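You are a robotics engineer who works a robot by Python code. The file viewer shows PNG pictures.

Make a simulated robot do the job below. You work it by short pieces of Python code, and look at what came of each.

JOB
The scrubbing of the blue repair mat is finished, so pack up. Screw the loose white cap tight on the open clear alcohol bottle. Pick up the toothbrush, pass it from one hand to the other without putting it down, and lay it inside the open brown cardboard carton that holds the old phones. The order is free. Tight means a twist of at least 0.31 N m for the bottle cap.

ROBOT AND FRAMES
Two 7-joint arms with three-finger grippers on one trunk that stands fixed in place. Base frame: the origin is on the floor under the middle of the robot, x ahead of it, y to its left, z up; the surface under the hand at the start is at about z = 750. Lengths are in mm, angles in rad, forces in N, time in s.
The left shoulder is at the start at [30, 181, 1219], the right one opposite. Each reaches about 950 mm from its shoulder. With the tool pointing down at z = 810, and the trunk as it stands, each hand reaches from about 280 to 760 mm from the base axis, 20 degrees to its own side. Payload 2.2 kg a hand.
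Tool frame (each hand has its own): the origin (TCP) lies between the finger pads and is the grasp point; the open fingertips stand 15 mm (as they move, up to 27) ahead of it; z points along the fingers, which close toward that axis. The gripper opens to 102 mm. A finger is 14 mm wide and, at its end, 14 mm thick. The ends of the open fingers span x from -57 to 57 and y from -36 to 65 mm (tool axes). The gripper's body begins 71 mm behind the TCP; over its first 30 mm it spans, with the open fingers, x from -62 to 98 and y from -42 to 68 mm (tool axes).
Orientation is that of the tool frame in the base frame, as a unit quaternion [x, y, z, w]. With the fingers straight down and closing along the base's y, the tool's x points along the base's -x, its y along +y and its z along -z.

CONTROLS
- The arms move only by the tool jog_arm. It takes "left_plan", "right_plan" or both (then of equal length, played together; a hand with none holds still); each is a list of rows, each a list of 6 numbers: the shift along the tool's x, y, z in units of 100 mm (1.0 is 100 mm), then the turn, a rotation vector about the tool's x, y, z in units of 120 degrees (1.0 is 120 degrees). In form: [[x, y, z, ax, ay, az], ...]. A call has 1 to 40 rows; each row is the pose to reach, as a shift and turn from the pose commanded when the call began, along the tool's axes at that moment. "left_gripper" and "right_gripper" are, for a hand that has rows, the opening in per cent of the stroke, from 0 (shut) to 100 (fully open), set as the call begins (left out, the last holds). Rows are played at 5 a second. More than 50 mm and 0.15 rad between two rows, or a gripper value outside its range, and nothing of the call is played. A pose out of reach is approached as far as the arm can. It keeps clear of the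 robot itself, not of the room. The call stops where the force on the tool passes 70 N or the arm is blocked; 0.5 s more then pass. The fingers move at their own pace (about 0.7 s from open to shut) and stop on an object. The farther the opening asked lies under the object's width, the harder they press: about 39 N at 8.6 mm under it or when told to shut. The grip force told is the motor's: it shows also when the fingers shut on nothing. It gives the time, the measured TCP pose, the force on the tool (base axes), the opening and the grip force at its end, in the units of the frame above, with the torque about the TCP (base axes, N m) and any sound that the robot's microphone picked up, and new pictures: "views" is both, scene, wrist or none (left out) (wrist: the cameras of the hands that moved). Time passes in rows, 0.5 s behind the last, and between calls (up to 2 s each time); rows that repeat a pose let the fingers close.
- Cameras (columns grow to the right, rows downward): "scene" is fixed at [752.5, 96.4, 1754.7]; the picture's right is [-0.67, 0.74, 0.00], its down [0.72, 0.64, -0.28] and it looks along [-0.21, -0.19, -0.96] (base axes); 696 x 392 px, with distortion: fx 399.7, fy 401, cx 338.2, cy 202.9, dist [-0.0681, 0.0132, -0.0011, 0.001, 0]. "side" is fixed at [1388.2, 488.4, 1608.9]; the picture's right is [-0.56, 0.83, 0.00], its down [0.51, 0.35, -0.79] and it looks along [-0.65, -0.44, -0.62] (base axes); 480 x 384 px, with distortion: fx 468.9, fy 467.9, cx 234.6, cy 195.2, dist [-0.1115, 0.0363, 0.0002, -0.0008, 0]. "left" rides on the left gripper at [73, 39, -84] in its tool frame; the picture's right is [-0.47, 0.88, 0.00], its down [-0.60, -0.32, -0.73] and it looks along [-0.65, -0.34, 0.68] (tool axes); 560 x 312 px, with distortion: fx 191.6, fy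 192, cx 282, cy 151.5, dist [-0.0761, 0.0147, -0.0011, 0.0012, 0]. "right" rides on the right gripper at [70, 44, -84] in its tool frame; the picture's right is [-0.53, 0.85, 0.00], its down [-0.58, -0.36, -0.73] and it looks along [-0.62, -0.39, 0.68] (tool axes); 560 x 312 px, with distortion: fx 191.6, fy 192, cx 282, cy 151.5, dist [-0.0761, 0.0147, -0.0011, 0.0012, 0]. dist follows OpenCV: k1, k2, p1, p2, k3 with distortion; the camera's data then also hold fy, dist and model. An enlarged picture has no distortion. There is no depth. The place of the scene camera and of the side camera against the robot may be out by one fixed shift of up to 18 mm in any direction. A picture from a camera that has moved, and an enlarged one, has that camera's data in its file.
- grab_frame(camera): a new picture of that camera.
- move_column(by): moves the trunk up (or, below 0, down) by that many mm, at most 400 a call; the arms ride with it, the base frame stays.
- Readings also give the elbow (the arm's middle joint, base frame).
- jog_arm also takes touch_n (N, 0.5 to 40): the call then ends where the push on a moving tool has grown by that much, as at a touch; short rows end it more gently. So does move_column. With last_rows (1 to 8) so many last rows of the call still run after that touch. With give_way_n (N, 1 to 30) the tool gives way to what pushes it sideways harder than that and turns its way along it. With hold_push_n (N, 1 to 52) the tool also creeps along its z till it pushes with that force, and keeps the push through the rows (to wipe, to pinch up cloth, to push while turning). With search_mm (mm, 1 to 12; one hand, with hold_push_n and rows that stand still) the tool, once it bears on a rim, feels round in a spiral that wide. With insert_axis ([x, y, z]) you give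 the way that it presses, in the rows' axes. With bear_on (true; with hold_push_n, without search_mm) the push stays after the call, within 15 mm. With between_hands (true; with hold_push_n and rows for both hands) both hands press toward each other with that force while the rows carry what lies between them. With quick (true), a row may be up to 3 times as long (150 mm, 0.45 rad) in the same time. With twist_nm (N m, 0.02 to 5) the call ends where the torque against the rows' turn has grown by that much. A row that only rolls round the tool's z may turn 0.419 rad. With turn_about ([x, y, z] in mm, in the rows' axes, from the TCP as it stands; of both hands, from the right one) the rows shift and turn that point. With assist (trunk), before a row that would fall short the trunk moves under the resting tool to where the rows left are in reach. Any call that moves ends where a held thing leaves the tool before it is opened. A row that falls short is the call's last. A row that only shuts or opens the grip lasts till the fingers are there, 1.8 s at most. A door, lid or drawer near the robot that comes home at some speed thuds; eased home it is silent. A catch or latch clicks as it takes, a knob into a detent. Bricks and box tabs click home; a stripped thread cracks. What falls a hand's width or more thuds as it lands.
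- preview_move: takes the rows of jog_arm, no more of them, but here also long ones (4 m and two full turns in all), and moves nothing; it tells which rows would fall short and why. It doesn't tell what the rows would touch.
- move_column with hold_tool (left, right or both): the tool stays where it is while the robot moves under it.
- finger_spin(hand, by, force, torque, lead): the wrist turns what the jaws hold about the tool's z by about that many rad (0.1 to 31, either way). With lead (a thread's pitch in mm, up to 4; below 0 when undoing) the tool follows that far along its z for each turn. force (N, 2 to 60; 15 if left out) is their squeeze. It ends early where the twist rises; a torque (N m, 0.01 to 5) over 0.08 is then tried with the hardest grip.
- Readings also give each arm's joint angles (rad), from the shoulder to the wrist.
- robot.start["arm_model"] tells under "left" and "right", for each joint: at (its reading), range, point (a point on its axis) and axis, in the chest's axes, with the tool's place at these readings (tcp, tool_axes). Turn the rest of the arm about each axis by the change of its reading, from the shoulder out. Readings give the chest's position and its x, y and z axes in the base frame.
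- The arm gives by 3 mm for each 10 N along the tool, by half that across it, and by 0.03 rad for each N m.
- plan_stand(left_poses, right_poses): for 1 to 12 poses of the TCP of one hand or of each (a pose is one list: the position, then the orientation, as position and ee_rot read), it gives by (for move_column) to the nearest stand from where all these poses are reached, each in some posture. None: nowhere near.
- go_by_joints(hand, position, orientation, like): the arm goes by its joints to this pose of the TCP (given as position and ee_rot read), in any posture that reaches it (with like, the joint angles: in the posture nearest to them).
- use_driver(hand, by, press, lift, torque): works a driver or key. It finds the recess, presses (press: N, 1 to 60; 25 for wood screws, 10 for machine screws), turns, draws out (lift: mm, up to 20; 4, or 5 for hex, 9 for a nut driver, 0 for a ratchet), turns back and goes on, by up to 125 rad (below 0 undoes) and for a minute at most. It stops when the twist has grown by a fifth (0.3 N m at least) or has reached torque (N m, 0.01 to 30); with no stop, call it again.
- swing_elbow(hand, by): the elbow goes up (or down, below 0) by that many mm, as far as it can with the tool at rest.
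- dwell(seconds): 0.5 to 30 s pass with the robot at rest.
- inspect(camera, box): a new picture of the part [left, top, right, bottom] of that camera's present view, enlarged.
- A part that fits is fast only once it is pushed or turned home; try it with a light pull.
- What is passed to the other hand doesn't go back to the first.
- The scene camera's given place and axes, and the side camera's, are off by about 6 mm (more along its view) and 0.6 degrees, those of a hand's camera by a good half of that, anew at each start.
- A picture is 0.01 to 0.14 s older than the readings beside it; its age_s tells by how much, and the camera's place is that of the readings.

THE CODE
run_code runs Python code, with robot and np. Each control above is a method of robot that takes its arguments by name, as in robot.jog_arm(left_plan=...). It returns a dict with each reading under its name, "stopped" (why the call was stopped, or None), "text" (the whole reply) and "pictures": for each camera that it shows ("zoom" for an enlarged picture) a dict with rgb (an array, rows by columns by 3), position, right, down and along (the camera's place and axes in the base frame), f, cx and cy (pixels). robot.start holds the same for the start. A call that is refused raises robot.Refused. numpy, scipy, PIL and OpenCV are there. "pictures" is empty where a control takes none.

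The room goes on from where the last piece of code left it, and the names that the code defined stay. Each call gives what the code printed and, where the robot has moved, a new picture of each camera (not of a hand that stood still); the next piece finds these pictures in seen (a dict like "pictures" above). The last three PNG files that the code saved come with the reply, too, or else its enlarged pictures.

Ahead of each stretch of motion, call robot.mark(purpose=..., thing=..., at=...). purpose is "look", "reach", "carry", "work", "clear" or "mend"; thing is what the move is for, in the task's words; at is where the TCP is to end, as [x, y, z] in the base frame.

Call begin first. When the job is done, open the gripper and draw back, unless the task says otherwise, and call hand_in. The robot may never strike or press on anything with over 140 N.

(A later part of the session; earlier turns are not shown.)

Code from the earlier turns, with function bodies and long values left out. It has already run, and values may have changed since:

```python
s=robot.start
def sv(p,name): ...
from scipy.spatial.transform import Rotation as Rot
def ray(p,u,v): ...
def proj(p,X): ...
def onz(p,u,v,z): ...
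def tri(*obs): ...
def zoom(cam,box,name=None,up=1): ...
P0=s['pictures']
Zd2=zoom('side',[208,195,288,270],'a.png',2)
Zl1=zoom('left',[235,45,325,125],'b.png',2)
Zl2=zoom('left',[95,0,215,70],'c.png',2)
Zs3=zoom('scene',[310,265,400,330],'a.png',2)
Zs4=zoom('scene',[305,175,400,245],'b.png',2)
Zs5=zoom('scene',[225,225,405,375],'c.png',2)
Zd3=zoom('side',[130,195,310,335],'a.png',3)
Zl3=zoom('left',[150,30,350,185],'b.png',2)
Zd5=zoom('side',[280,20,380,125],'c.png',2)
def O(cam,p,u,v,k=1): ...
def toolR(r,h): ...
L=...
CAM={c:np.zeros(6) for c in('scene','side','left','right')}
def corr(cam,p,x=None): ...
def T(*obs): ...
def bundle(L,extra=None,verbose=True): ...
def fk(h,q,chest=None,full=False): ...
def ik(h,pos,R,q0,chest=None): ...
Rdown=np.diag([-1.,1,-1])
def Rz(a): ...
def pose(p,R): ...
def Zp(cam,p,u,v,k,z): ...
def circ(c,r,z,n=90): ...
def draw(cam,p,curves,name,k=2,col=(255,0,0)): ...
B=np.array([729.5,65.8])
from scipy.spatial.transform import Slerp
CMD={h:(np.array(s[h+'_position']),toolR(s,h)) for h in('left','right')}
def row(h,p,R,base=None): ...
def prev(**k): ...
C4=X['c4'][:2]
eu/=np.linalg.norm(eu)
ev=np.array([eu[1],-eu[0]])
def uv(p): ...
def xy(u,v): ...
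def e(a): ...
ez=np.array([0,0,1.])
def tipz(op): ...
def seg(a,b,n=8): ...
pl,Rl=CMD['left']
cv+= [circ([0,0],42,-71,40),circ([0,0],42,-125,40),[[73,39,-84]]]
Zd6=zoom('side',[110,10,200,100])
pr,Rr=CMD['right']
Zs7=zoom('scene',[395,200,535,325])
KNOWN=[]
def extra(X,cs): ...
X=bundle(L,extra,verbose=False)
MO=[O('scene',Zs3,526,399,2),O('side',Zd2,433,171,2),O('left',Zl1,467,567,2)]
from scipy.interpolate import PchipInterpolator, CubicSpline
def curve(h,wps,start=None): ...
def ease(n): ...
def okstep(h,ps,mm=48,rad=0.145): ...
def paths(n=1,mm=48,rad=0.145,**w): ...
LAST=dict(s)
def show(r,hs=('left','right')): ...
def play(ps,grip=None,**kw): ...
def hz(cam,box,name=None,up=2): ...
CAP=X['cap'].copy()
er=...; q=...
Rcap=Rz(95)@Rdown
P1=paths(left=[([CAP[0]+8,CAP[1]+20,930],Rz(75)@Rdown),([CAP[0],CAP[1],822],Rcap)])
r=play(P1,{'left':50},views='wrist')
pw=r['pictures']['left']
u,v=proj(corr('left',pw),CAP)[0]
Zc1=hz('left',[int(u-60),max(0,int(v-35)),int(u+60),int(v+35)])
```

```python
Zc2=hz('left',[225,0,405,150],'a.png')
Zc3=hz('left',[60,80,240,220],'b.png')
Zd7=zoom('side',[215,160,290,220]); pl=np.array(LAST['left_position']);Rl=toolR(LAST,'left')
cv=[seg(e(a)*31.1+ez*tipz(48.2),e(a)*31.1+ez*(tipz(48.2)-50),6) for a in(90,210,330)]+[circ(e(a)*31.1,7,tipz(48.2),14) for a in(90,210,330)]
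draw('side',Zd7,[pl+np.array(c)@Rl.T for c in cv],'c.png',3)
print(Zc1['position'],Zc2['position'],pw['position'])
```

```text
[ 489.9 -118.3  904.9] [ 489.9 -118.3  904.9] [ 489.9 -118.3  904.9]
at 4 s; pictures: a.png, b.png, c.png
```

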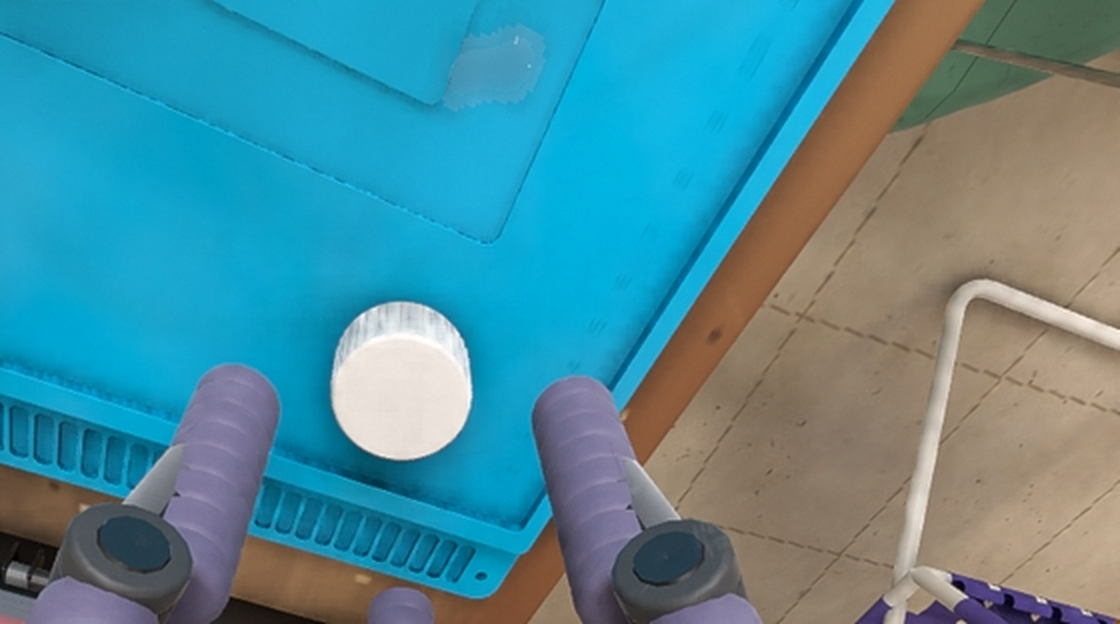

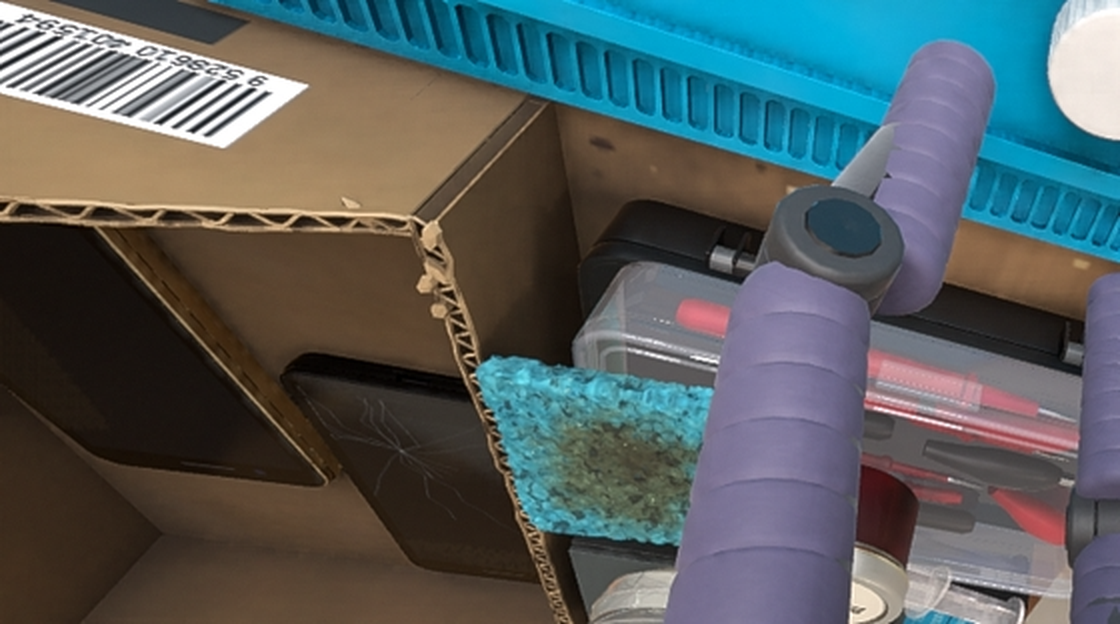

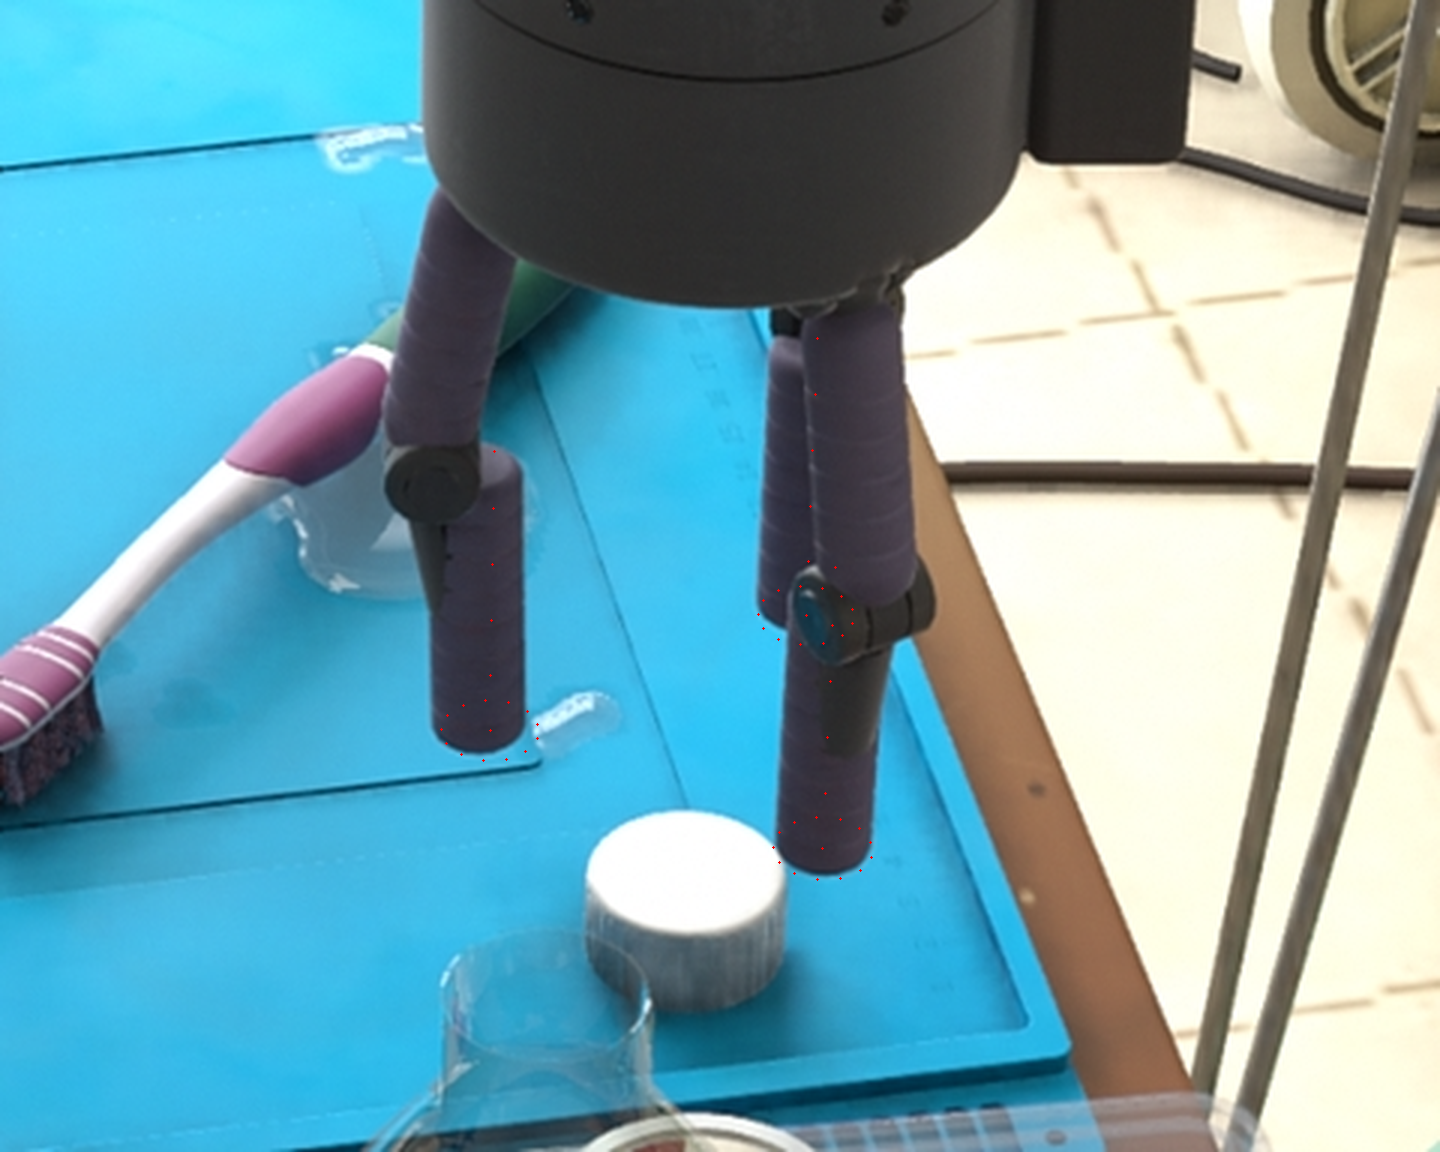

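```python
L['hole'].append(O('left',Zc2,481,576,2))
L['rc1'].append(O('left',Zc2,436,106,2))
L['cap'].append(O('left',Zc1,553.5,288,2))
L['knot']=[O('scene',Zs4,1073,265,2),O('side',Zd7,1036,789,3),O('left',Zc2,714,335,2)]
L['knot2']=[O('scene',Zs4,376,738,2),O('left',Zc3,602,143,2)]
L['ysp']=[O('scene',Zs4,899,688,2),O('left',Zc2,362,578,2),O('left',Zl2,1079,265,2)]
L['crack']=[O('scene',Zs5,612,402,2),O('side',Zd3,560,640,3),O('left',Zc3,403,453,2)]
L['rc2']=[O('scene',Zs4,841,276,2),O('left',Zc2,493,243,2)]
KNOWN+= [(pl+Rl@(e(90)*32.1+ez*26),O('side',Zd7,478,722,3)),(pl+Rl@(e(210)*32.1+ez*26),O('side',Zd7,824,846,3))]
X=bundle(L,extra,verbose=False)
for c in CAM: print(c,CAM[c][:3],np.degrees(CAM[c][3:]))
for n in('cap','rc1','rc2','knot','knot2','ysp','crack','m1','f4'): print(n,X[n],T(*L[n])[1])
print('mouth',T(*MO))
def rho(op): return op/2+8
def fingers(op): return [circ(e(a)*rho(op),7,tipz(op)-dz,24) for a in(90,210,330) for dz in(0,20)]
CAP=X['cap'].copy()
draw('left',Zc2,[circ(CAP,14.5,CAP[2],40),circ(CAP,14.5,X['rc2'][2],40)]+[pl+np.array(c)@Rl.T for c in fingers(48.2)],'a.png')
```

```text
scene [ 3.56  -6.522 -7.367] [-0.179 -0.505  0.085]
side [  2.102  -5.872 -13.19 ] [ 0.251  0.453 -0.021]
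left [-3.588  0.573 -2.981] [-0.199  0.044  0.149]
right [-0.382 -1.672 -0.271] [0.086 0.028 0.09 ]
cap [523.194 -42.89  766.676] [0.8, 0.6, 0.1, 0.5]
rc1 [498.51  -83.659 752.78 ] [0.1, 0.5, 0.3, 0.2]
rc2 [496.8   -58.479 752.706] [0.2, 0.2]
knot [458.763 -20.671 750.321] [0.4, 0.2, 0.3]
knot2 [649.291 -66.586 749.498] [0.2, 0.2]
ysp [561.541  14.104 749.548] [0.5, 0.2, 0.4]
crack [803.703  -8.185 761.347] [0.2, 0.2, 0.0]
m1 [854.12  136.317 795.326] [0.3, 0.1, 0.3]
f4 [746.658  98.956 825.166] [0.5, 0.3, 0.4]
mouth (array([731.741,  65.376, 941.044]), [0.4, 0.6, 0.8])
at 4 s; pictures: a.png
```

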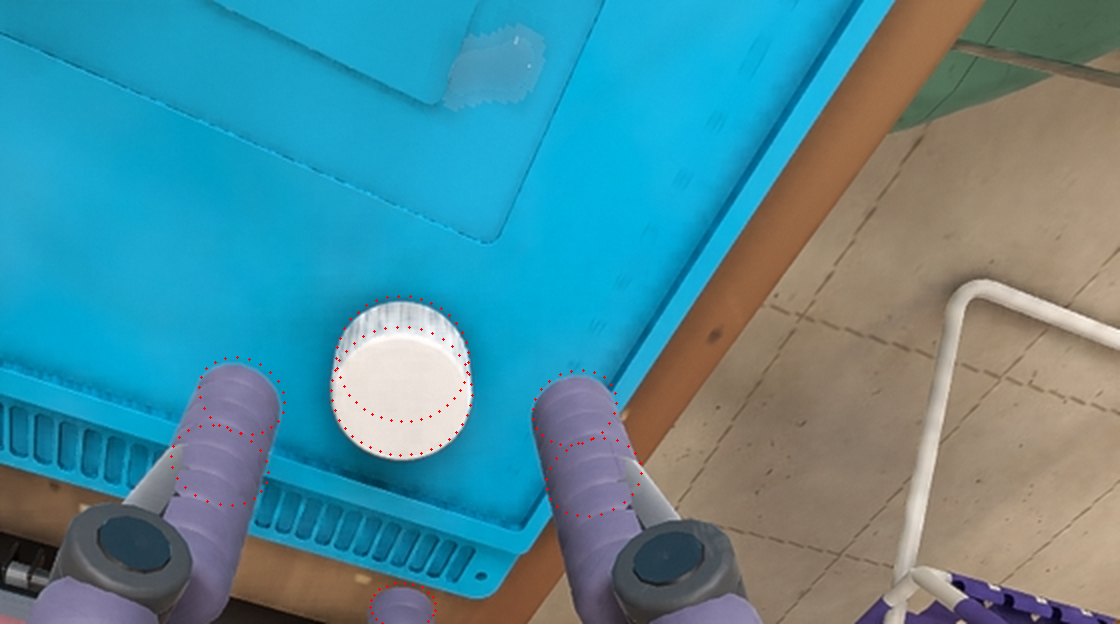

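```python
def rebase(h,k=1.0):
    p,R=CMD[h]; pm=np.array(LAST[h+'_position']); Rm=toolR(LAST,h)
    CMD[h]=(p+k*(pm-p),Rot.from_rotvec(k*Rot.from_matrix(Rm@R.T).as_rotvec()).as_matrix()@R)
rebase('left',0.7)
r=play(paths(n=4,left=[([523.3,-42.5,781.3],Rcap)]))
if r['stopped'] is None and np.linalg.norm(np.array(r['left_position'])-[523.3,-42.5,781.3])<2.5 and abs(r['left_ft_force'][2])<3:
    r=play({'left':[CMD['left']]},{'left':19})
Zc4=hz('left',[220,90,345,175],'a.png'); Zd8=zoom('side',[220,175,280,223],'b.png',2)
```

```text
t 5.4 stopped: None chest [5.5, -2.9, 1218.4]
  left [522.5, -43.0, 783.8] [0.738, -0.674, 0.001, 0.001] F [-0.1, -1.0, 2.1] T [0.06, -0.01, -0.02] gap 48.2 grip 0.1 q [-0.276, 1.101, 0.487, 1.201, -0.677, 0.548, 2.555]
  right [571.4, -339.2, 1088.5] [-0.001, 1.0, 0.002, -0.001] F [-0.2, 0.2, 0.7] T [0.0, 0.02, -0.01] gap 99.7 grip 0.0 q [0.206, 0.466, 0.209, 1.424, -0.408, 1.007, 0.005]
  * left joints allow a turn about the tool's z of [5.585, -0.524]
  err left [-0.8 -0.5  2.5] [-0.003 -0.     0.003]
at 5 s; pictures: scene, left, side, a.png, b.png
```

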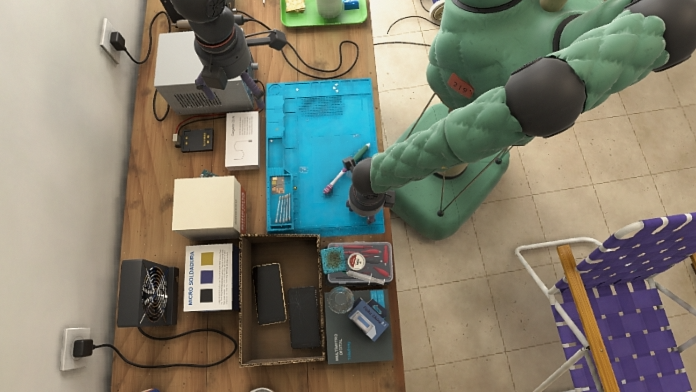

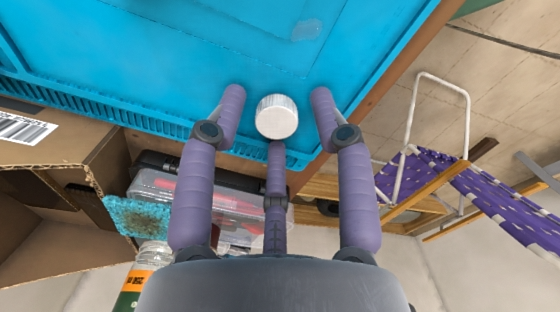

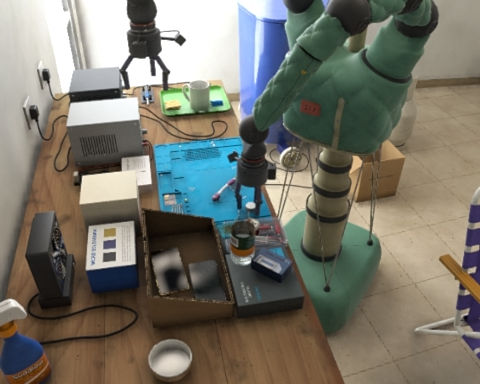

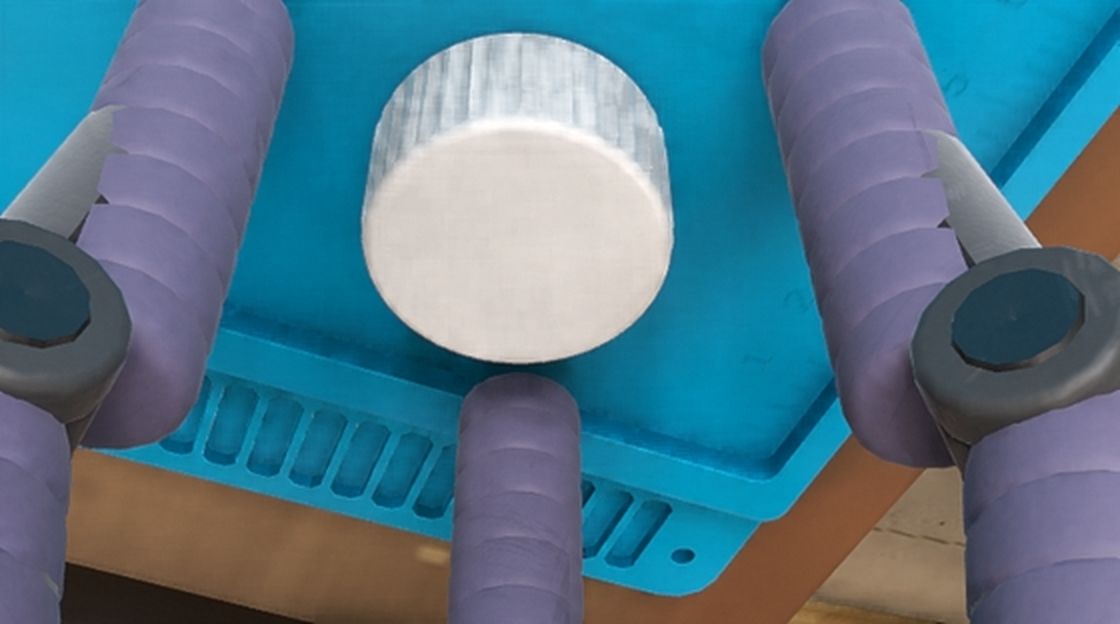

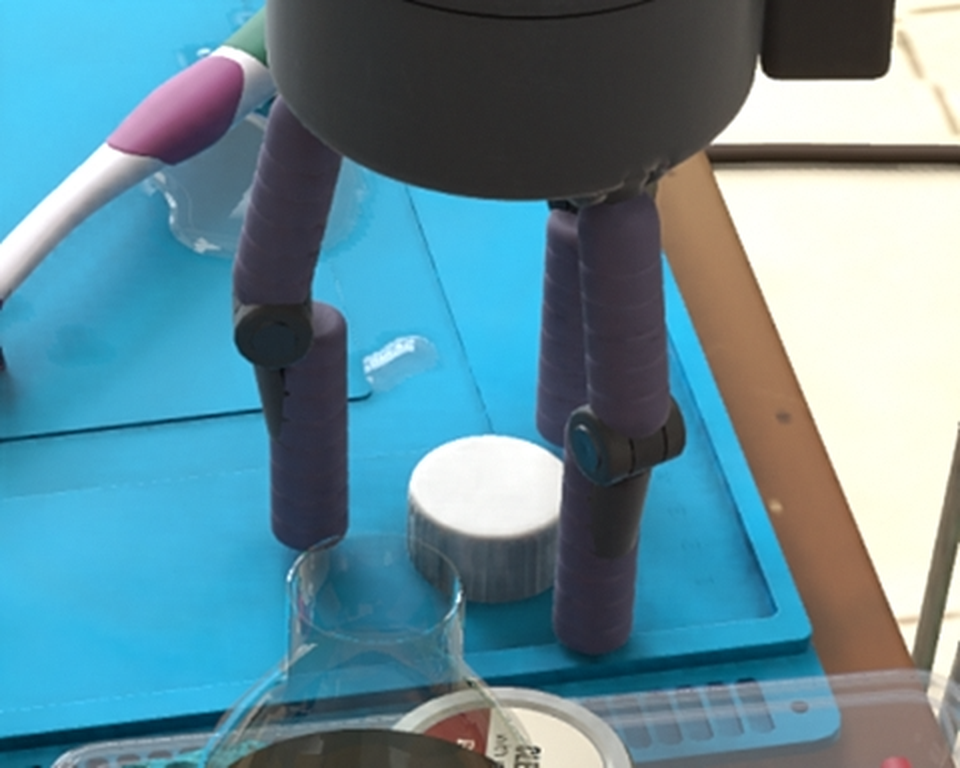

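```python
def camR(p): return np.stack([p['right'],p['down'],p['along']],1)
CT={}
for h in('left','right'):
    Rt=toolR(s,h); CT[h]=(Rt.T@(P0[h]['position']-np.array(s[h+'_position'])),Rt.T@camR(P0[h]))
print(CT['left'][0],Rl.T@(pw['position']-pl))
def tcp_from(h,p):
    R=Rot.from_matrix(camR(p)@CT[h][1].T).as_matrix(); return p['position']-R@CT[h][0],R
g=robot.grab_frame(camera='left'); print(g['text'])
print(tcp_from('left',Zc4)[0],tcp_from('left',g['pictures']['left'])[0])
pl2,Rl2=tcp_from('left',Zc4)
draw('left',Zc4,[circ(CAP,14.5,767.5,40),circ(CAP,14.5,752.7,40),[X['hole']]]+[pl2+np.array(c)@Rl2.T for c in fingers(48.2)],'a.png')
draw('side',Zd8,[circ(CAP,14.5,767.5,40),circ(CAP,14.5,752.7,40),[X['hole']]]+[pl2+np.array(c)@Rl2.T for c in fingers(48.2)],'b.png')
```

```text
[ 72.889  39.246 -83.354] [ 74.153  39.246 -83.512]
taken
[523.291 -43.375 785.569] [523.291 -43.375 785.569]
at 5 s; pictures: a.png, b.png
```

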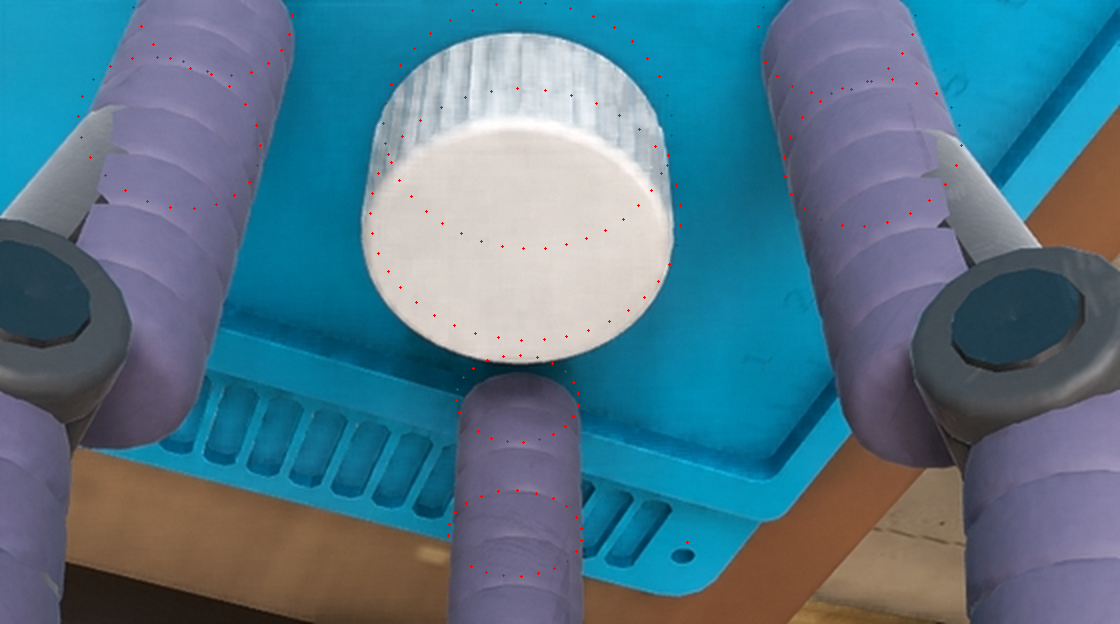

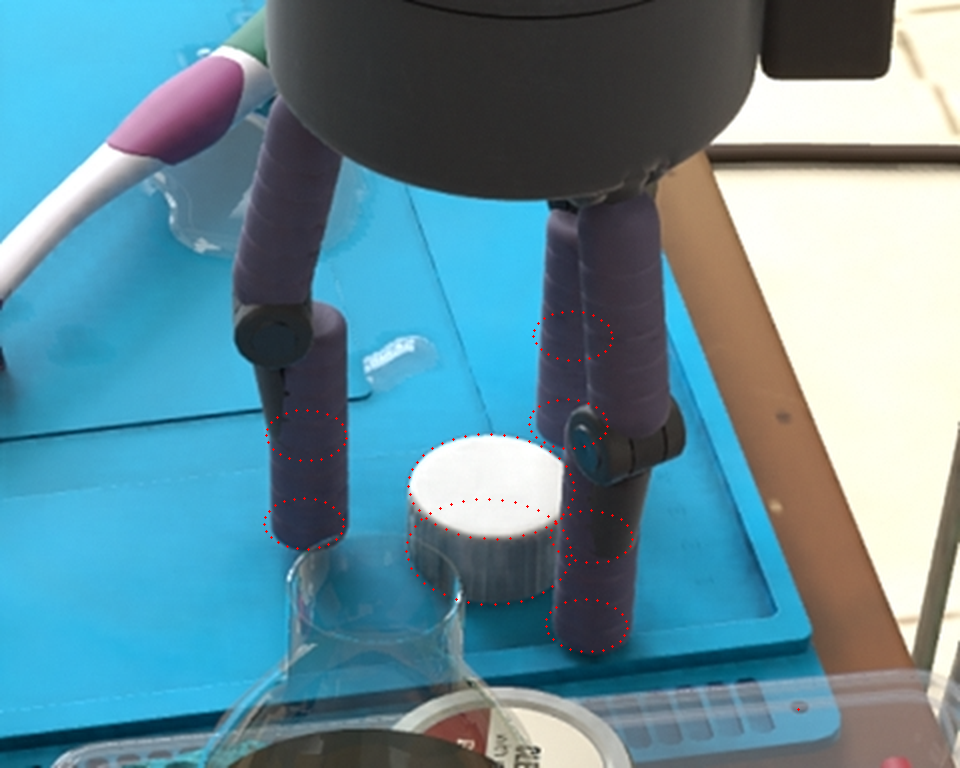

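```python
r=play({'left':[CMD['left']]},{'left':35})
r=play({'left':[CMD['left']]},{'left':19})
Zc4=hz('left',[220,80,345,165],'a.png'); Zd8=zoom('side',[220,175,280,223],'b.png',2)
```

```text
t 6.1 stopped: None chest [5.5, -2.4, 1218.4]
  left [523.8, -40.8, 784.4] [0.74, -0.672, 0.001, -0.001] F [1.2, 1.9, 3.6] T [0.2, -0.08, 0.03] gap 33.5 grip 1.0 q [-0.276, 1.101, 0.487, 1.199, -0.682, 0.553, 2.56]
  right [571.6, -338.6, 1088.5] [-0.001, 1.0, 0.002, -0.001] F [0.8, -0.4, 0.7] T [-0.02, 0.02, -0.03] gap 99.7 grip 0.0 q [0.206, 0.466, 0.208, 1.422, -0.407, 1.007, 0.005]
  * left joints allow a turn about the tool's z of [5.585, -0.524]
  err left [0.5 1.7 3.1] [ 0.    -0.003  0.009]
t 7.1 stopped: None chest [5.4, -2.9, 1218.3]
  left [521.5, -43.2, 782.4] [0.739, -0.674, 0.0, -0.002] F [-0.6, 0.3, 2.2] T [0.03, -0.03, 0.03] gap 26.0 grip 32.7 q [-0.276, 1.101, 0.49, 1.199, -0.688, 0.55, 2.566]
  right [571.3, -339.3, 1088.5] [0.0, 1.0, 0.002, -0.001] F [0.8, -0.5, -0.7] T [-0.01, 0.0, 0.02] gap 99.7 grip 0.1 q [0.206, 0.466, 0.208, 1.422, -0.407, 1.007, 0.005]
  * left joints allow a turn about the tool's z of [5.585, -0.524]
  err left [-1.8 -0.7  1.1] [ 0.003 -0.003  0.005]
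at 7 s; pictures: scene, left, side, a.png, b.png
```

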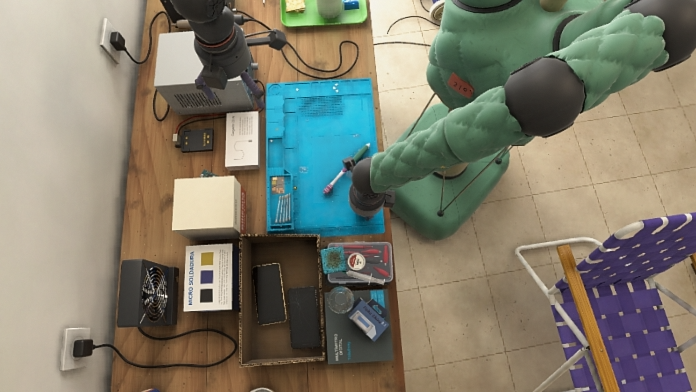

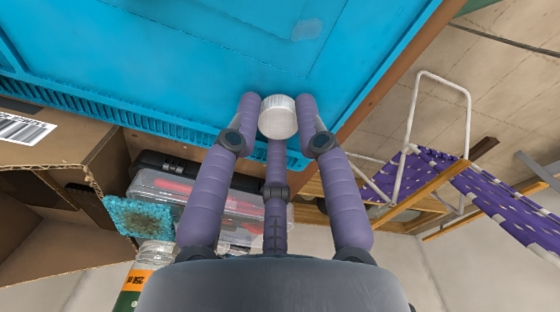

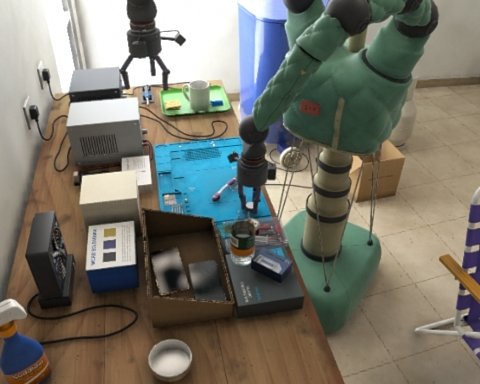

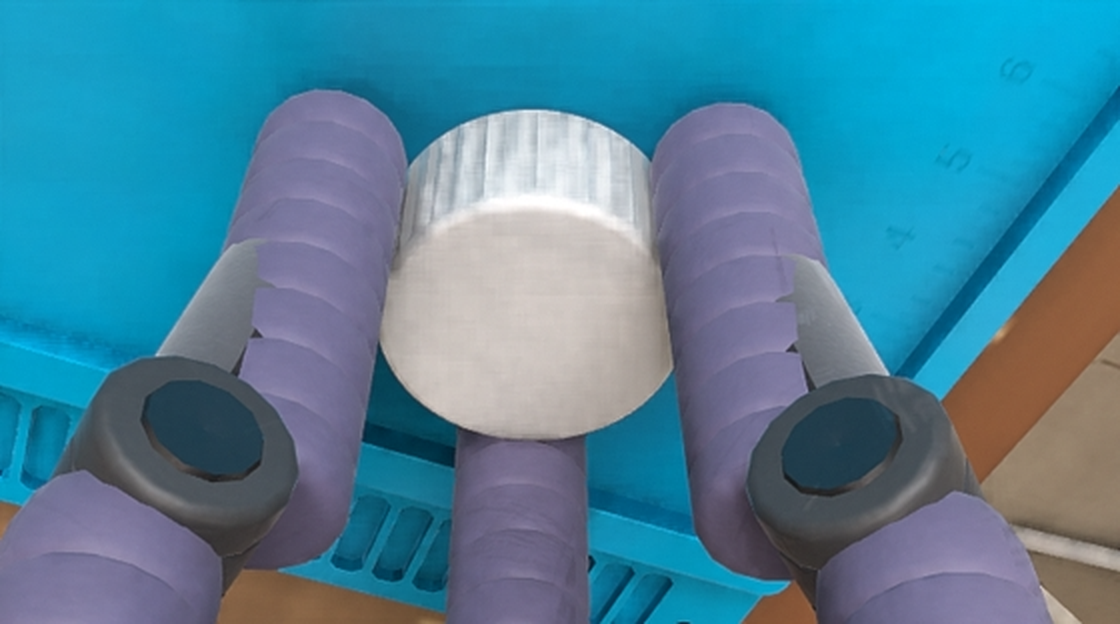

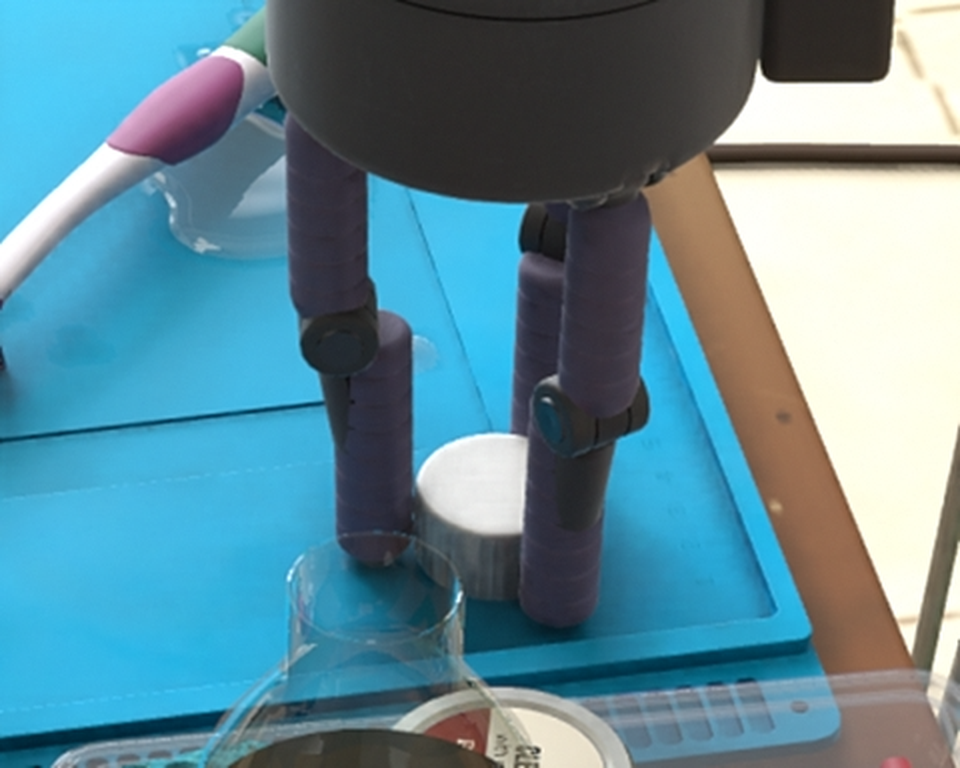

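```python
def Rside(phi,th,al=60):
    ph,t=np.radians([phi,th]); z=np.array([np.cos(t)*np.cos(ph),np.cos(t)*np.sin(ph),-np.sin(t)]); up=np.array([np.sin(t)*np.cos(ph),np.sin(t)*np.sin(ph),np.cos(t)]); rt=np.cross(z,up)
    a=np.radians(-al); x=np.cos(a)*up+np.sin(a)*rt
    return np.stack([x,np.cross(z,x),z],1)
def hand_spheres(op):
    S=[];rh=rho(op);tz=tipz(op)
    for a in(90,210,330):
        for p in seg(e(a)*rh+ez*(tz-5),e(a)*rh+ez*(tz-45),9): S.append((*p,7.5,0))
        k=e(a)*(rh+4)+ez*(tz-47); S.append((*k,11,1))
        for p in seg(k,e(a)*28-ez*72,6): S.append((*p,8,1))
    for a in range(0,360,30):
        for z in(-83,-100,-120): S.append((*(e(a)*30+ez*z),12,2))
    for z in(-85,-105): S.append((*(e(150)*46+ez*z),20,3))
    S.append((*(e(30)*90-ez*92),21,4)); S.append((*(e(30)*60-ez*105),15,4)); S.append((*(e(30)*88-ez*114),8,4))
    for z,r_ in((-150,36),(-185,45),(-228,52)): S.append((0,0,z,r_,5))
    return np.array(S)
PART=['finger','knuckle','body','box','camera','wrist','forearm','upper']
def arm_spheres(h,p,R,op,q):
    S=hand_spheres(op); S[:,:3]=p+S[:,:3]@R.T
    pts=fk(h,q,chest=LAST['chest position'][2],full=True)[2]; A=[]
    for a,b,r_,k in((5,4,50,6),(4,3,55,6),(3,2,65,7)):
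        for x in seg(pts[a],pts[b],7): A.append((*x,r_,k))
    return np.vstack([S,A])
def boxpts(c,z0,z1,st=6):
    c=np.array(c,float); n1=int(np.linalg.norm(c[1]-c[0])/st)+2;n2=int(np.linalg.norm(c[3]-c[0])/st)+2;P=[]
    for i,a in enumerate(np.linspace(0,1,n1)):
        for j,b in enumerate(np.linspace(0,1,n2)):
            q=c[0]+a*(c[1]-c[0])+b*(c[3]-c[0])
            for z in (np.arange(z1,z0,-st) if i in(0,n1-1) or j in(0,n2-1) else [z1]): P.append((*q,z))
    return np.array(P)
B=np.array([731.2,65.2])
C4=X['c4'][:2]; eu=X['c3'][:2]-C4; eu/=np.linalg.norm(eu); ev=np.array([eu[1],-eu[0]])
wall=[]
for t_ in(0,5):
    for u in np.arange(0,288,4):
        for v in(t_,178-t_): wall+=[(*xy(u,v),z) for z in np.arange(794.5+60*v/178,750,-6)]
    for v in np.arange(0,178,4):
        for u in(t_,288-t_): wall+=[(*xy(u,v),z) for z in np.arange(794.5+60*v/178,750,-6)]
from scipy.spatial import cKDTree
OBS={'bottle':np.vstack([circ(B,np.interp(z,[795,900,922,941],[27.5,27.5,12,12]),z,40) for z in np.arange(795,942,2)]),
'ficha':boxpts([X[n][:2] for n in('f1','f2','f3','f4')],795,825,4),'tin':np.vstack([circ(X['tin'],r_,z,24) for r_,z in((21,825),(10,825),(21,815))]),
'sponge':boxpts([(673,-50),(711,-4),(669,29),(633,-16)],795,811,4),'carton':np.array(wall),
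'multi':boxpts([xy(135,-6),xy(298,-6),xy(298,-153),xy(135,-153)],750,795.3,4),'case':boxpts([xy(18,-15),xy(125,-15),xy(125,-165),xy(18,-165)],750,797),
'syringe':seg([672,45,810],[632,112,812],20),'silic':boxpts([X[n][:2] for n in('s1','s2','s4','s3')],750,880),'psu':boxpts([(500,-450),(660,-610),(560,-710),(400,-550)],750,915,10),
'micro':boxpts([xy(25,188),xy(170,188),xy(170,290),xy(25,290)],750,831),
'mat':boxpts([(532,35),(215,-283),(427,-495),(744,-177)],750,753,8)}
TREE={k:cKDTree(v) for k,v in OBS.items()}
def check(ps,ops,q0=None,lim=40,others=None):
    q={h:np.array(LAST[h+'_joint angles']) for h in('left','right')}; q.update(q0 or {}); n=len(next(iter(ps.values()))); best={}
    for i in range(n):
        S={}
        for h in('left','right'):
            p,R=ps[h][i] if h in ps else (others or CMD)[h]
            q[h],er=ik(h,np.array(p)-[4,0,-3],R,q[h],LAST['chest position'][2]); S[h]=arm_spheres(h,np.array(p),R,ops[h],q[h])
            if er>1: print('ik',h,i,round(er,1))
            for k,t in TREE.items():
                d=t.query(S[h][:,:3])[0]-S[h][:,3]; j=d.argmin()
                if d[j]<best.get((h,k),(1e9,))[0]: best[(h,k)]=(round(float(d[j]),1),i,PART[int(S[h][j,4])])
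        D=np.linalg.norm(S['left'][:,None,:3]-S['right'][None,:,:3],axis=2)-S['left'][:,3:4]-S['right'][:,3][None]; a,b=np.unravel_index(D.argmin(),D.shape)
        if D[a,b]<best.get('LR',(1e9,))[0]: best['LR']=(round(float(D[a,b]),1),i,PART[int(S['left'][a,4])],PART[int(S['right'][b,4])])
    print({k:v for k,v in best.items() if v[0]<lim or k=='LR'}); print(' q',q); return q
def grasp(phi,th,zT,zc=-1,off=11.5):
    R=Rside(phi,th); rt=np.array([np.sin(np.radians(phi)),-np.cos(np.radians(phi)),0])
    return np.array([*B,zT])+rt*off-R[:,2]*zc,R
Rtop=Rz(125)@Rdown
for phi,th in((35,18),(45,18),(55,18)):
    G,RG=grasp(phi,th,857); pre=G-RG[:,2]*75+[0,0,12]
    P2=paths(left=[([526,-38,860],Rz(100)@Rdown),([610,30,995],Rz(112)@Rdown),([*B,1000],Rtop)],right=[(pre,RG)])
    print(phi,th,len(P2['left']),G,pre); q=check(P2,{'left':26,'right':90}); prev(**P2)
    check({'right':[(p,RG) for p in seg(pre,G,8)],'left':[P2['left'][-1]]*8},{'left':26,'right':90},q)
```

```text
35 18 16 [738.575  56.325 856.691] [680.146  15.412 891.867]
{('left', 'bottle'): (29.8, 13, 'finger'), ('left', 'mat'): (6.9, 0, 'finger'), ('right', 'bottle'): (34.6, 15, 'finger'), ('right', 'sponge'): (25.3, 15, 'finger'), ('right', 'case'): (39.3, 15, 'finger'), 'LR': (0.4, 9, 'camera', 'camera')}
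 q {'left': array([-0.161,  1.304,  0.009,  0.627, -0.361,  1.279,  2.461]), 'right': array([ 0.042,  0.754,  1.184,  0.768,  2.41 ,  0.717, -1.046])}
every row is in reach
{('left', 'bottle'): (30.8, 0, 'finger'), ('right', 'bottle'): (3.0, 7, 'finger'), ('right', 'ficha'): (19.8, 7, 'finger'), ('right', 'tin'): (20.8, 7, 'body'), ('right', 'sponge'): (2.9, 6, 'knuckle'), ('right', 'carton'): (8.1, 7, 'finger'), ('right', 'multi'): (5.9, 7, 'finger'), ('right', 'case'): (10.6, 7, 'knuckle'), 'LR': (28.1, 7, 'finger', 'camera')}
 q {'left': array([-0.161,  1.304,  0.009,  0.627, -0.361,  1.279,  2.461]), 'right': array([-0.013,  1.101,  0.945,  0.55 ,  2.389,  0.619, -0.957])}
45 18 16 [740.004  57.741 856.691] [689.567   7.303 891.867]
{('left', 'bottle'): (29.8, 13, 'finger'), ('left', 'mat'): (6.9, 0, 'finger'), ('right', 'bottle'): (34.6, 15, 'finger'), ('right', 'sponge'): (25.4, 15, 'finger'), 'LR': (8.0, 9, 'camera', 'camera')}
 q {'left': array([-0.161,  1.304,  0.009,  0.627, -0.361,  1.279,  2.461]), 'right': array([ 0.108,  0.894,  0.865,  0.937,  2.075,  0.747, -0.877])}
every row is in reach
{('left', 'bottle'): (30.8, 0, 'finger'), ('right', 'bottle'): (3.0, 7, 'finger'), ('right', 'ficha'): (19.8, 7, 'finger'), ('right', 'tin'): (24.5, 7, 'body'), ('right', 'sponge'): (7.3, 6, 'knuckle'), ('right', 'carton'): (7.8, 7, 'finger'), ('right', 'multi'): (5.9, 7, 'finger'), ('right', 'case'): (13.0, 7, 'knuckle'), 'LR': (26.3, 7, 'finger', 'camera')}
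 q {'left': array([-0.161,  1.304,  0.009,  0.627, -0.361,  1.279,  2.461]), 'right': array([ 0.035,  1.201,  0.68 ,  0.712,  2.053,  0.668, -0.764])}
55 18 15 [741.166  59.383 856.691] [700.253   0.953 891.867]
{('left', 'bottle'): (29.8, 13, 'finger'), ('left', 'mat'): (7.6, 0, 'finger'), ('right', 'bottle'): (34.6, 14, 'finger'), ('right', 'sponge'): (28.6, 14, 'finger'), 'LR': (16.9, 9, 'camera', 'camera')}
 q {'left': array([-0.161,  1.304,  0.009,  0.627, -0.361,  1.279,  2.461]), 'right': array([ 0.152,  1.045,  0.601,  0.981,  1.73 ,  0.79 , -0.661])}
every row is in reach
{('left', 'bottle'): (30.8, 0, 'finger'), ('right', 'bottle'): (3.1, 7, 'finger'), ('right', 'ficha'): (19.8, 7, 'finger'), ('right', 'tin'): (33.3, 7, 'body'), ('right', 'sponge'): (14.3, 5, 'knuckle'), ('right', 'carton'): (8.1, 7, 'finger'), ('right', 'multi'): (5.8, 7, 'finger'), ('right', 'case'): (16.7, 7, 'knuckle'), 'LR': (25.2, 7, 'finger', 'camera')}
 q {'left': array([-0.161,  1.304,  0.009,  0.627, -0.361,  1.279,  2.461]), 'right': array([ 0.069,  1.327,  0.452,  0.757,  1.713,  0.733, -0.54 ])}
at 7 s; pictures: scene, side
```

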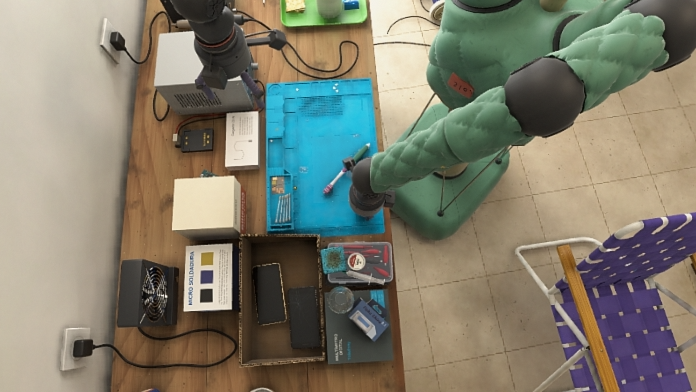

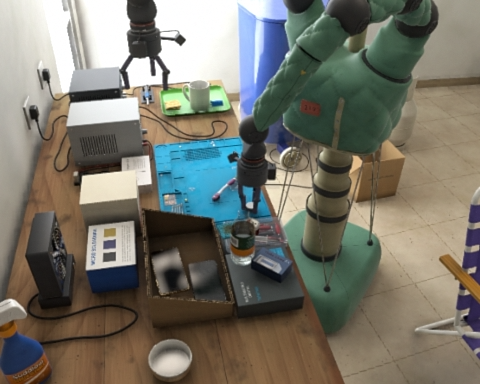

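```python
PHI,TH=54,16
G,RG=grasp(PHI,TH,857,zc=1.5); pre=G-RG[:,2]*70+[0,0,12]
pL=paths(left=[([526,-38,860],Rz(100)@Rdown),([605,35,1000],Rz(114)@Rdown),([*B,1000],Rz(135)@Rdown)])['left']
Rmid=Rz(14)@Slerp([0,1],Rot.from_matrix([CMD['right'][1],RG]))(0.55).as_matrix()
pR=paths(n=22,right=[([640,-205,1000],Rmid),(pre,RG)])['right']
P2={'left':pL+[pL[-1]]*(len(pR)-len(pL)),'right':pR}; print(len(pL),len(pR))
q=check(P2,{'left':26,'right':92}); prev(**P2)
qq=np.array(LAST['right_joint angles'])
for p,R in pR:
    qq,_=ik('right',p,R,qq); print(p.round(),qq)
check({'right':[(G,RG)]*24,'left':[([*B,953],Rz(135-13*i)@Rdown) for i in range(24)]},{'left':36,'right':76},q)
```

```text
13 22
{('left', 'bottle'): (29.8, 11, 'finger'), ('left', 'mat'): (9.4, 0, 'finger'), ('right', 'bottle'): (34.3, 21, 'finger'), ('right', 'sponge'): (24.8, 21, 'finger'), ('right', 'carton'): (36.3, 21, 'finger'), ('right', 'case'): (39.9, 21, 'finger'), 'LR': (52.6, 21, 'finger', 'finger')}
 q {'left': array([-0.161,  1.302,  0.013,  0.623, -0.361,  1.28 ,  2.635]), 'right': array([ 0.157,  1.091,  0.538,  1.03 ,  1.794,  0.825, -0.726])}
every row is in reach
[ 574. -336. 1086.] [ 0.213  0.5    0.202  1.391 -0.38   1.014 -0.006]
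[ 578. -329. 1081.] [ 0.219  0.521  0.198  1.372 -0.331  1.017 -0.022]
[ 584. -319. 1074.] [ 0.228  0.552  0.193  1.345 -0.257  1.022 -0.043]
[ 593. -305. 1064.] [ 0.24   0.593  0.188  1.312 -0.16   1.028 -0.071]
[ 601. -291. 1054.] [ 0.252  0.634  0.185  1.28  -0.064  1.034 -0.096]
[ 608. -276. 1044.] [ 0.263  0.674  0.184  1.251  0.031  1.039 -0.121]
[ 616. -261. 1034.] [ 0.273  0.714  0.185  1.223  0.126  1.042 -0.146]
[ 624. -245. 1024.] [ 0.282  0.754  0.188  1.197  0.222  1.045 -0.171]
[ 631. -228. 1014.] [ 0.29   0.795  0.193  1.173  0.318  1.048 -0.197]
[ 638. -211. 1004.] [ 0.296  0.836  0.199  1.15   0.414  1.05  -0.224]
[ 644. -194.  993.] [ 0.298  0.861  0.215  1.145  0.509  1.022 -0.24 ]
[ 651. -176.  983.] [ 0.296  0.877  0.238  1.151  0.609  0.978 -0.255]
[ 657. -157.  972.] [ 0.291  0.894  0.263  1.155  0.717  0.934 -0.281]
[ 664. -137.  961.] [ 0.284  0.913  0.292  1.156  0.835  0.894 -0.318]
[ 670. -117.  950.] [ 0.274  0.933  0.324  1.153  0.963  0.859 -0.366]
[676. -97. 939.] [ 0.261  0.955  0.359  1.144  1.1    0.831 -0.423]
[681. -76. 928.] [ 0.245  0.981  0.398  1.127  1.247  0.812 -0.487]
[687. -54. 917.] [ 0.225  1.01   0.437  1.103  1.399  0.803 -0.554]
[692. -32. 906.] [ 0.201  1.046  0.476  1.072  1.553  0.804 -0.622]
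[696. -15. 897.] [ 0.181  1.077  0.503  1.043  1.67   0.812 -0.669]
[699.  -3. 892.] [ 0.166  1.1    0.519  1.021  1.746  0.819 -0.699]
[700.   3. 889.] [ 0.158  1.113  0.527  1.01   1.784  0.824 -0.713]
{('left', 'bottle'): (6.5, 0, 'finger'), ('right', 'bottle'): (-0.5, 0, 'finger'), ('right', 'ficha'): (20.0, 0, 'finger'), ('right', 'tin'): (30.8, 0, 'body'), ('right', 'sponge'): (21.4, 23, 'knuckle'), ('right', 'carton'): (14.9, 23, 'finger'), ('right', 'multi'): (11.4, 23, 'finger'), ('right', 'case'): (17.9, 23, 'knuckle'), 'LR': (9.8, 3, 'finger', 'knuckle')}
 q {'left': array([-0.138,  1.416, -0.097,  0.689, -0.372,  1.209, -2.578]), 'right': array([ 0.077,  1.347,  0.404,  0.817,  1.785,  0.766, -0.614])}
at 7 s; pictures: scene, side
```

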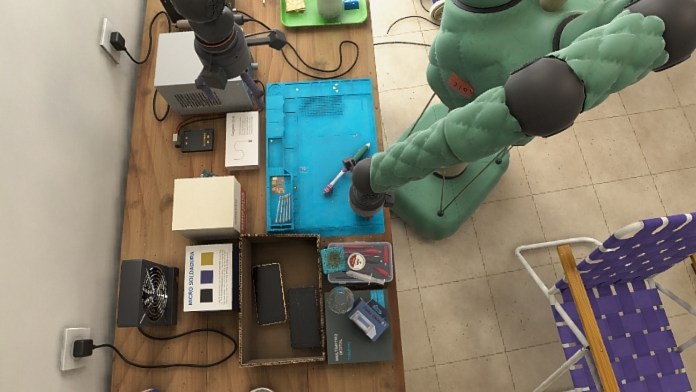

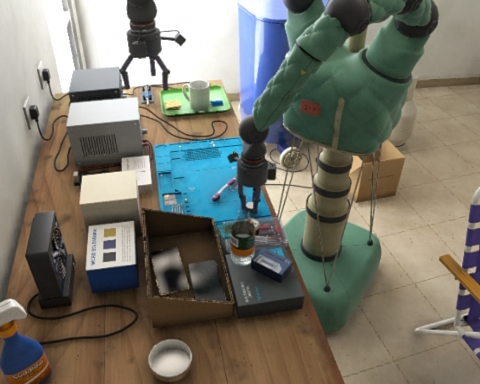

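```python
Rtop=Rz(132)@Rdown
pL=paths(n=15,left=[([526,-38,860],Rz(100)@Rdown),([605,35,1000],Rz(114)@Rdown),([*B,1000],Rtop)])['left']
P2={'left':pL+[pL[-1]]*(len(pR)-len(pL)),'right':pR}
q=check(P2,{'left':26,'right':92})
robot.mark(purpose='carry',thing='white cap',at=[731,65,1000])
r=play(P2,{'right':94},views='wrist')
Zd9=zoom('side',[200,165,290,275],'a.png',3)
```

```text
{('left', 'bottle'): (29.8, 13, 'finger'), ('left', 'mat'): (7.7, 0, 'finger'), ('right', 'bottle'): (34.3, 21, 'finger'), ('right', 'sponge'): (24.8, 21, 'finger'), ('right', 'carton'): (36.3, 21, 'finger'), ('right', 'case'): (39.9, 21, 'finger'), 'LR': (53.3, 21, 'finger', 'finger')}
 q {'left': array([-0.161,  1.303,  0.012,  0.624, -0.361,  1.28 ,  2.583]), 'right': array([ 0.157,  1.091,  0.538,  1.03 ,  1.794,  0.825, -0.726])}
t 12.8 stopped: None chest [5.5, -1.3, 1219.9]
  left [729.3, 66.0, 1003.0] [0.914, -0.405, 0.002, 0.0] F [0.0, 0.6, 0.4] T [-0.02, 0.02, 0.01] gap 26.0 grip 32.7 q [-0.162, 1.262, 0.026, 0.675, -0.363, 1.248, 2.595]
  right [698.6, 1.9, 889.6] [0.433, 0.67, 0.602, 0.032] F [0.2, 1.3, -0.6] T [0.0, 0.04, 0.01] gap 93.7 grip 0.1 q [0.157, 1.075, 0.557, 1.03, 1.794, 0.829, -0.731]
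  * left joints allow a turn about the tool's z of [5.585, -0.349]
  * right joints allow a turn about the tool's z of [3.84, -2.618]
  err left [-1.9  0.8  3. ] [-0.002 -0.004  0.004]
  err right [-1.505 -0.937  0.892] [ 0.001 -0.004  0.002]
at 13 s; pictures: scene, right, left, side, a.png
```

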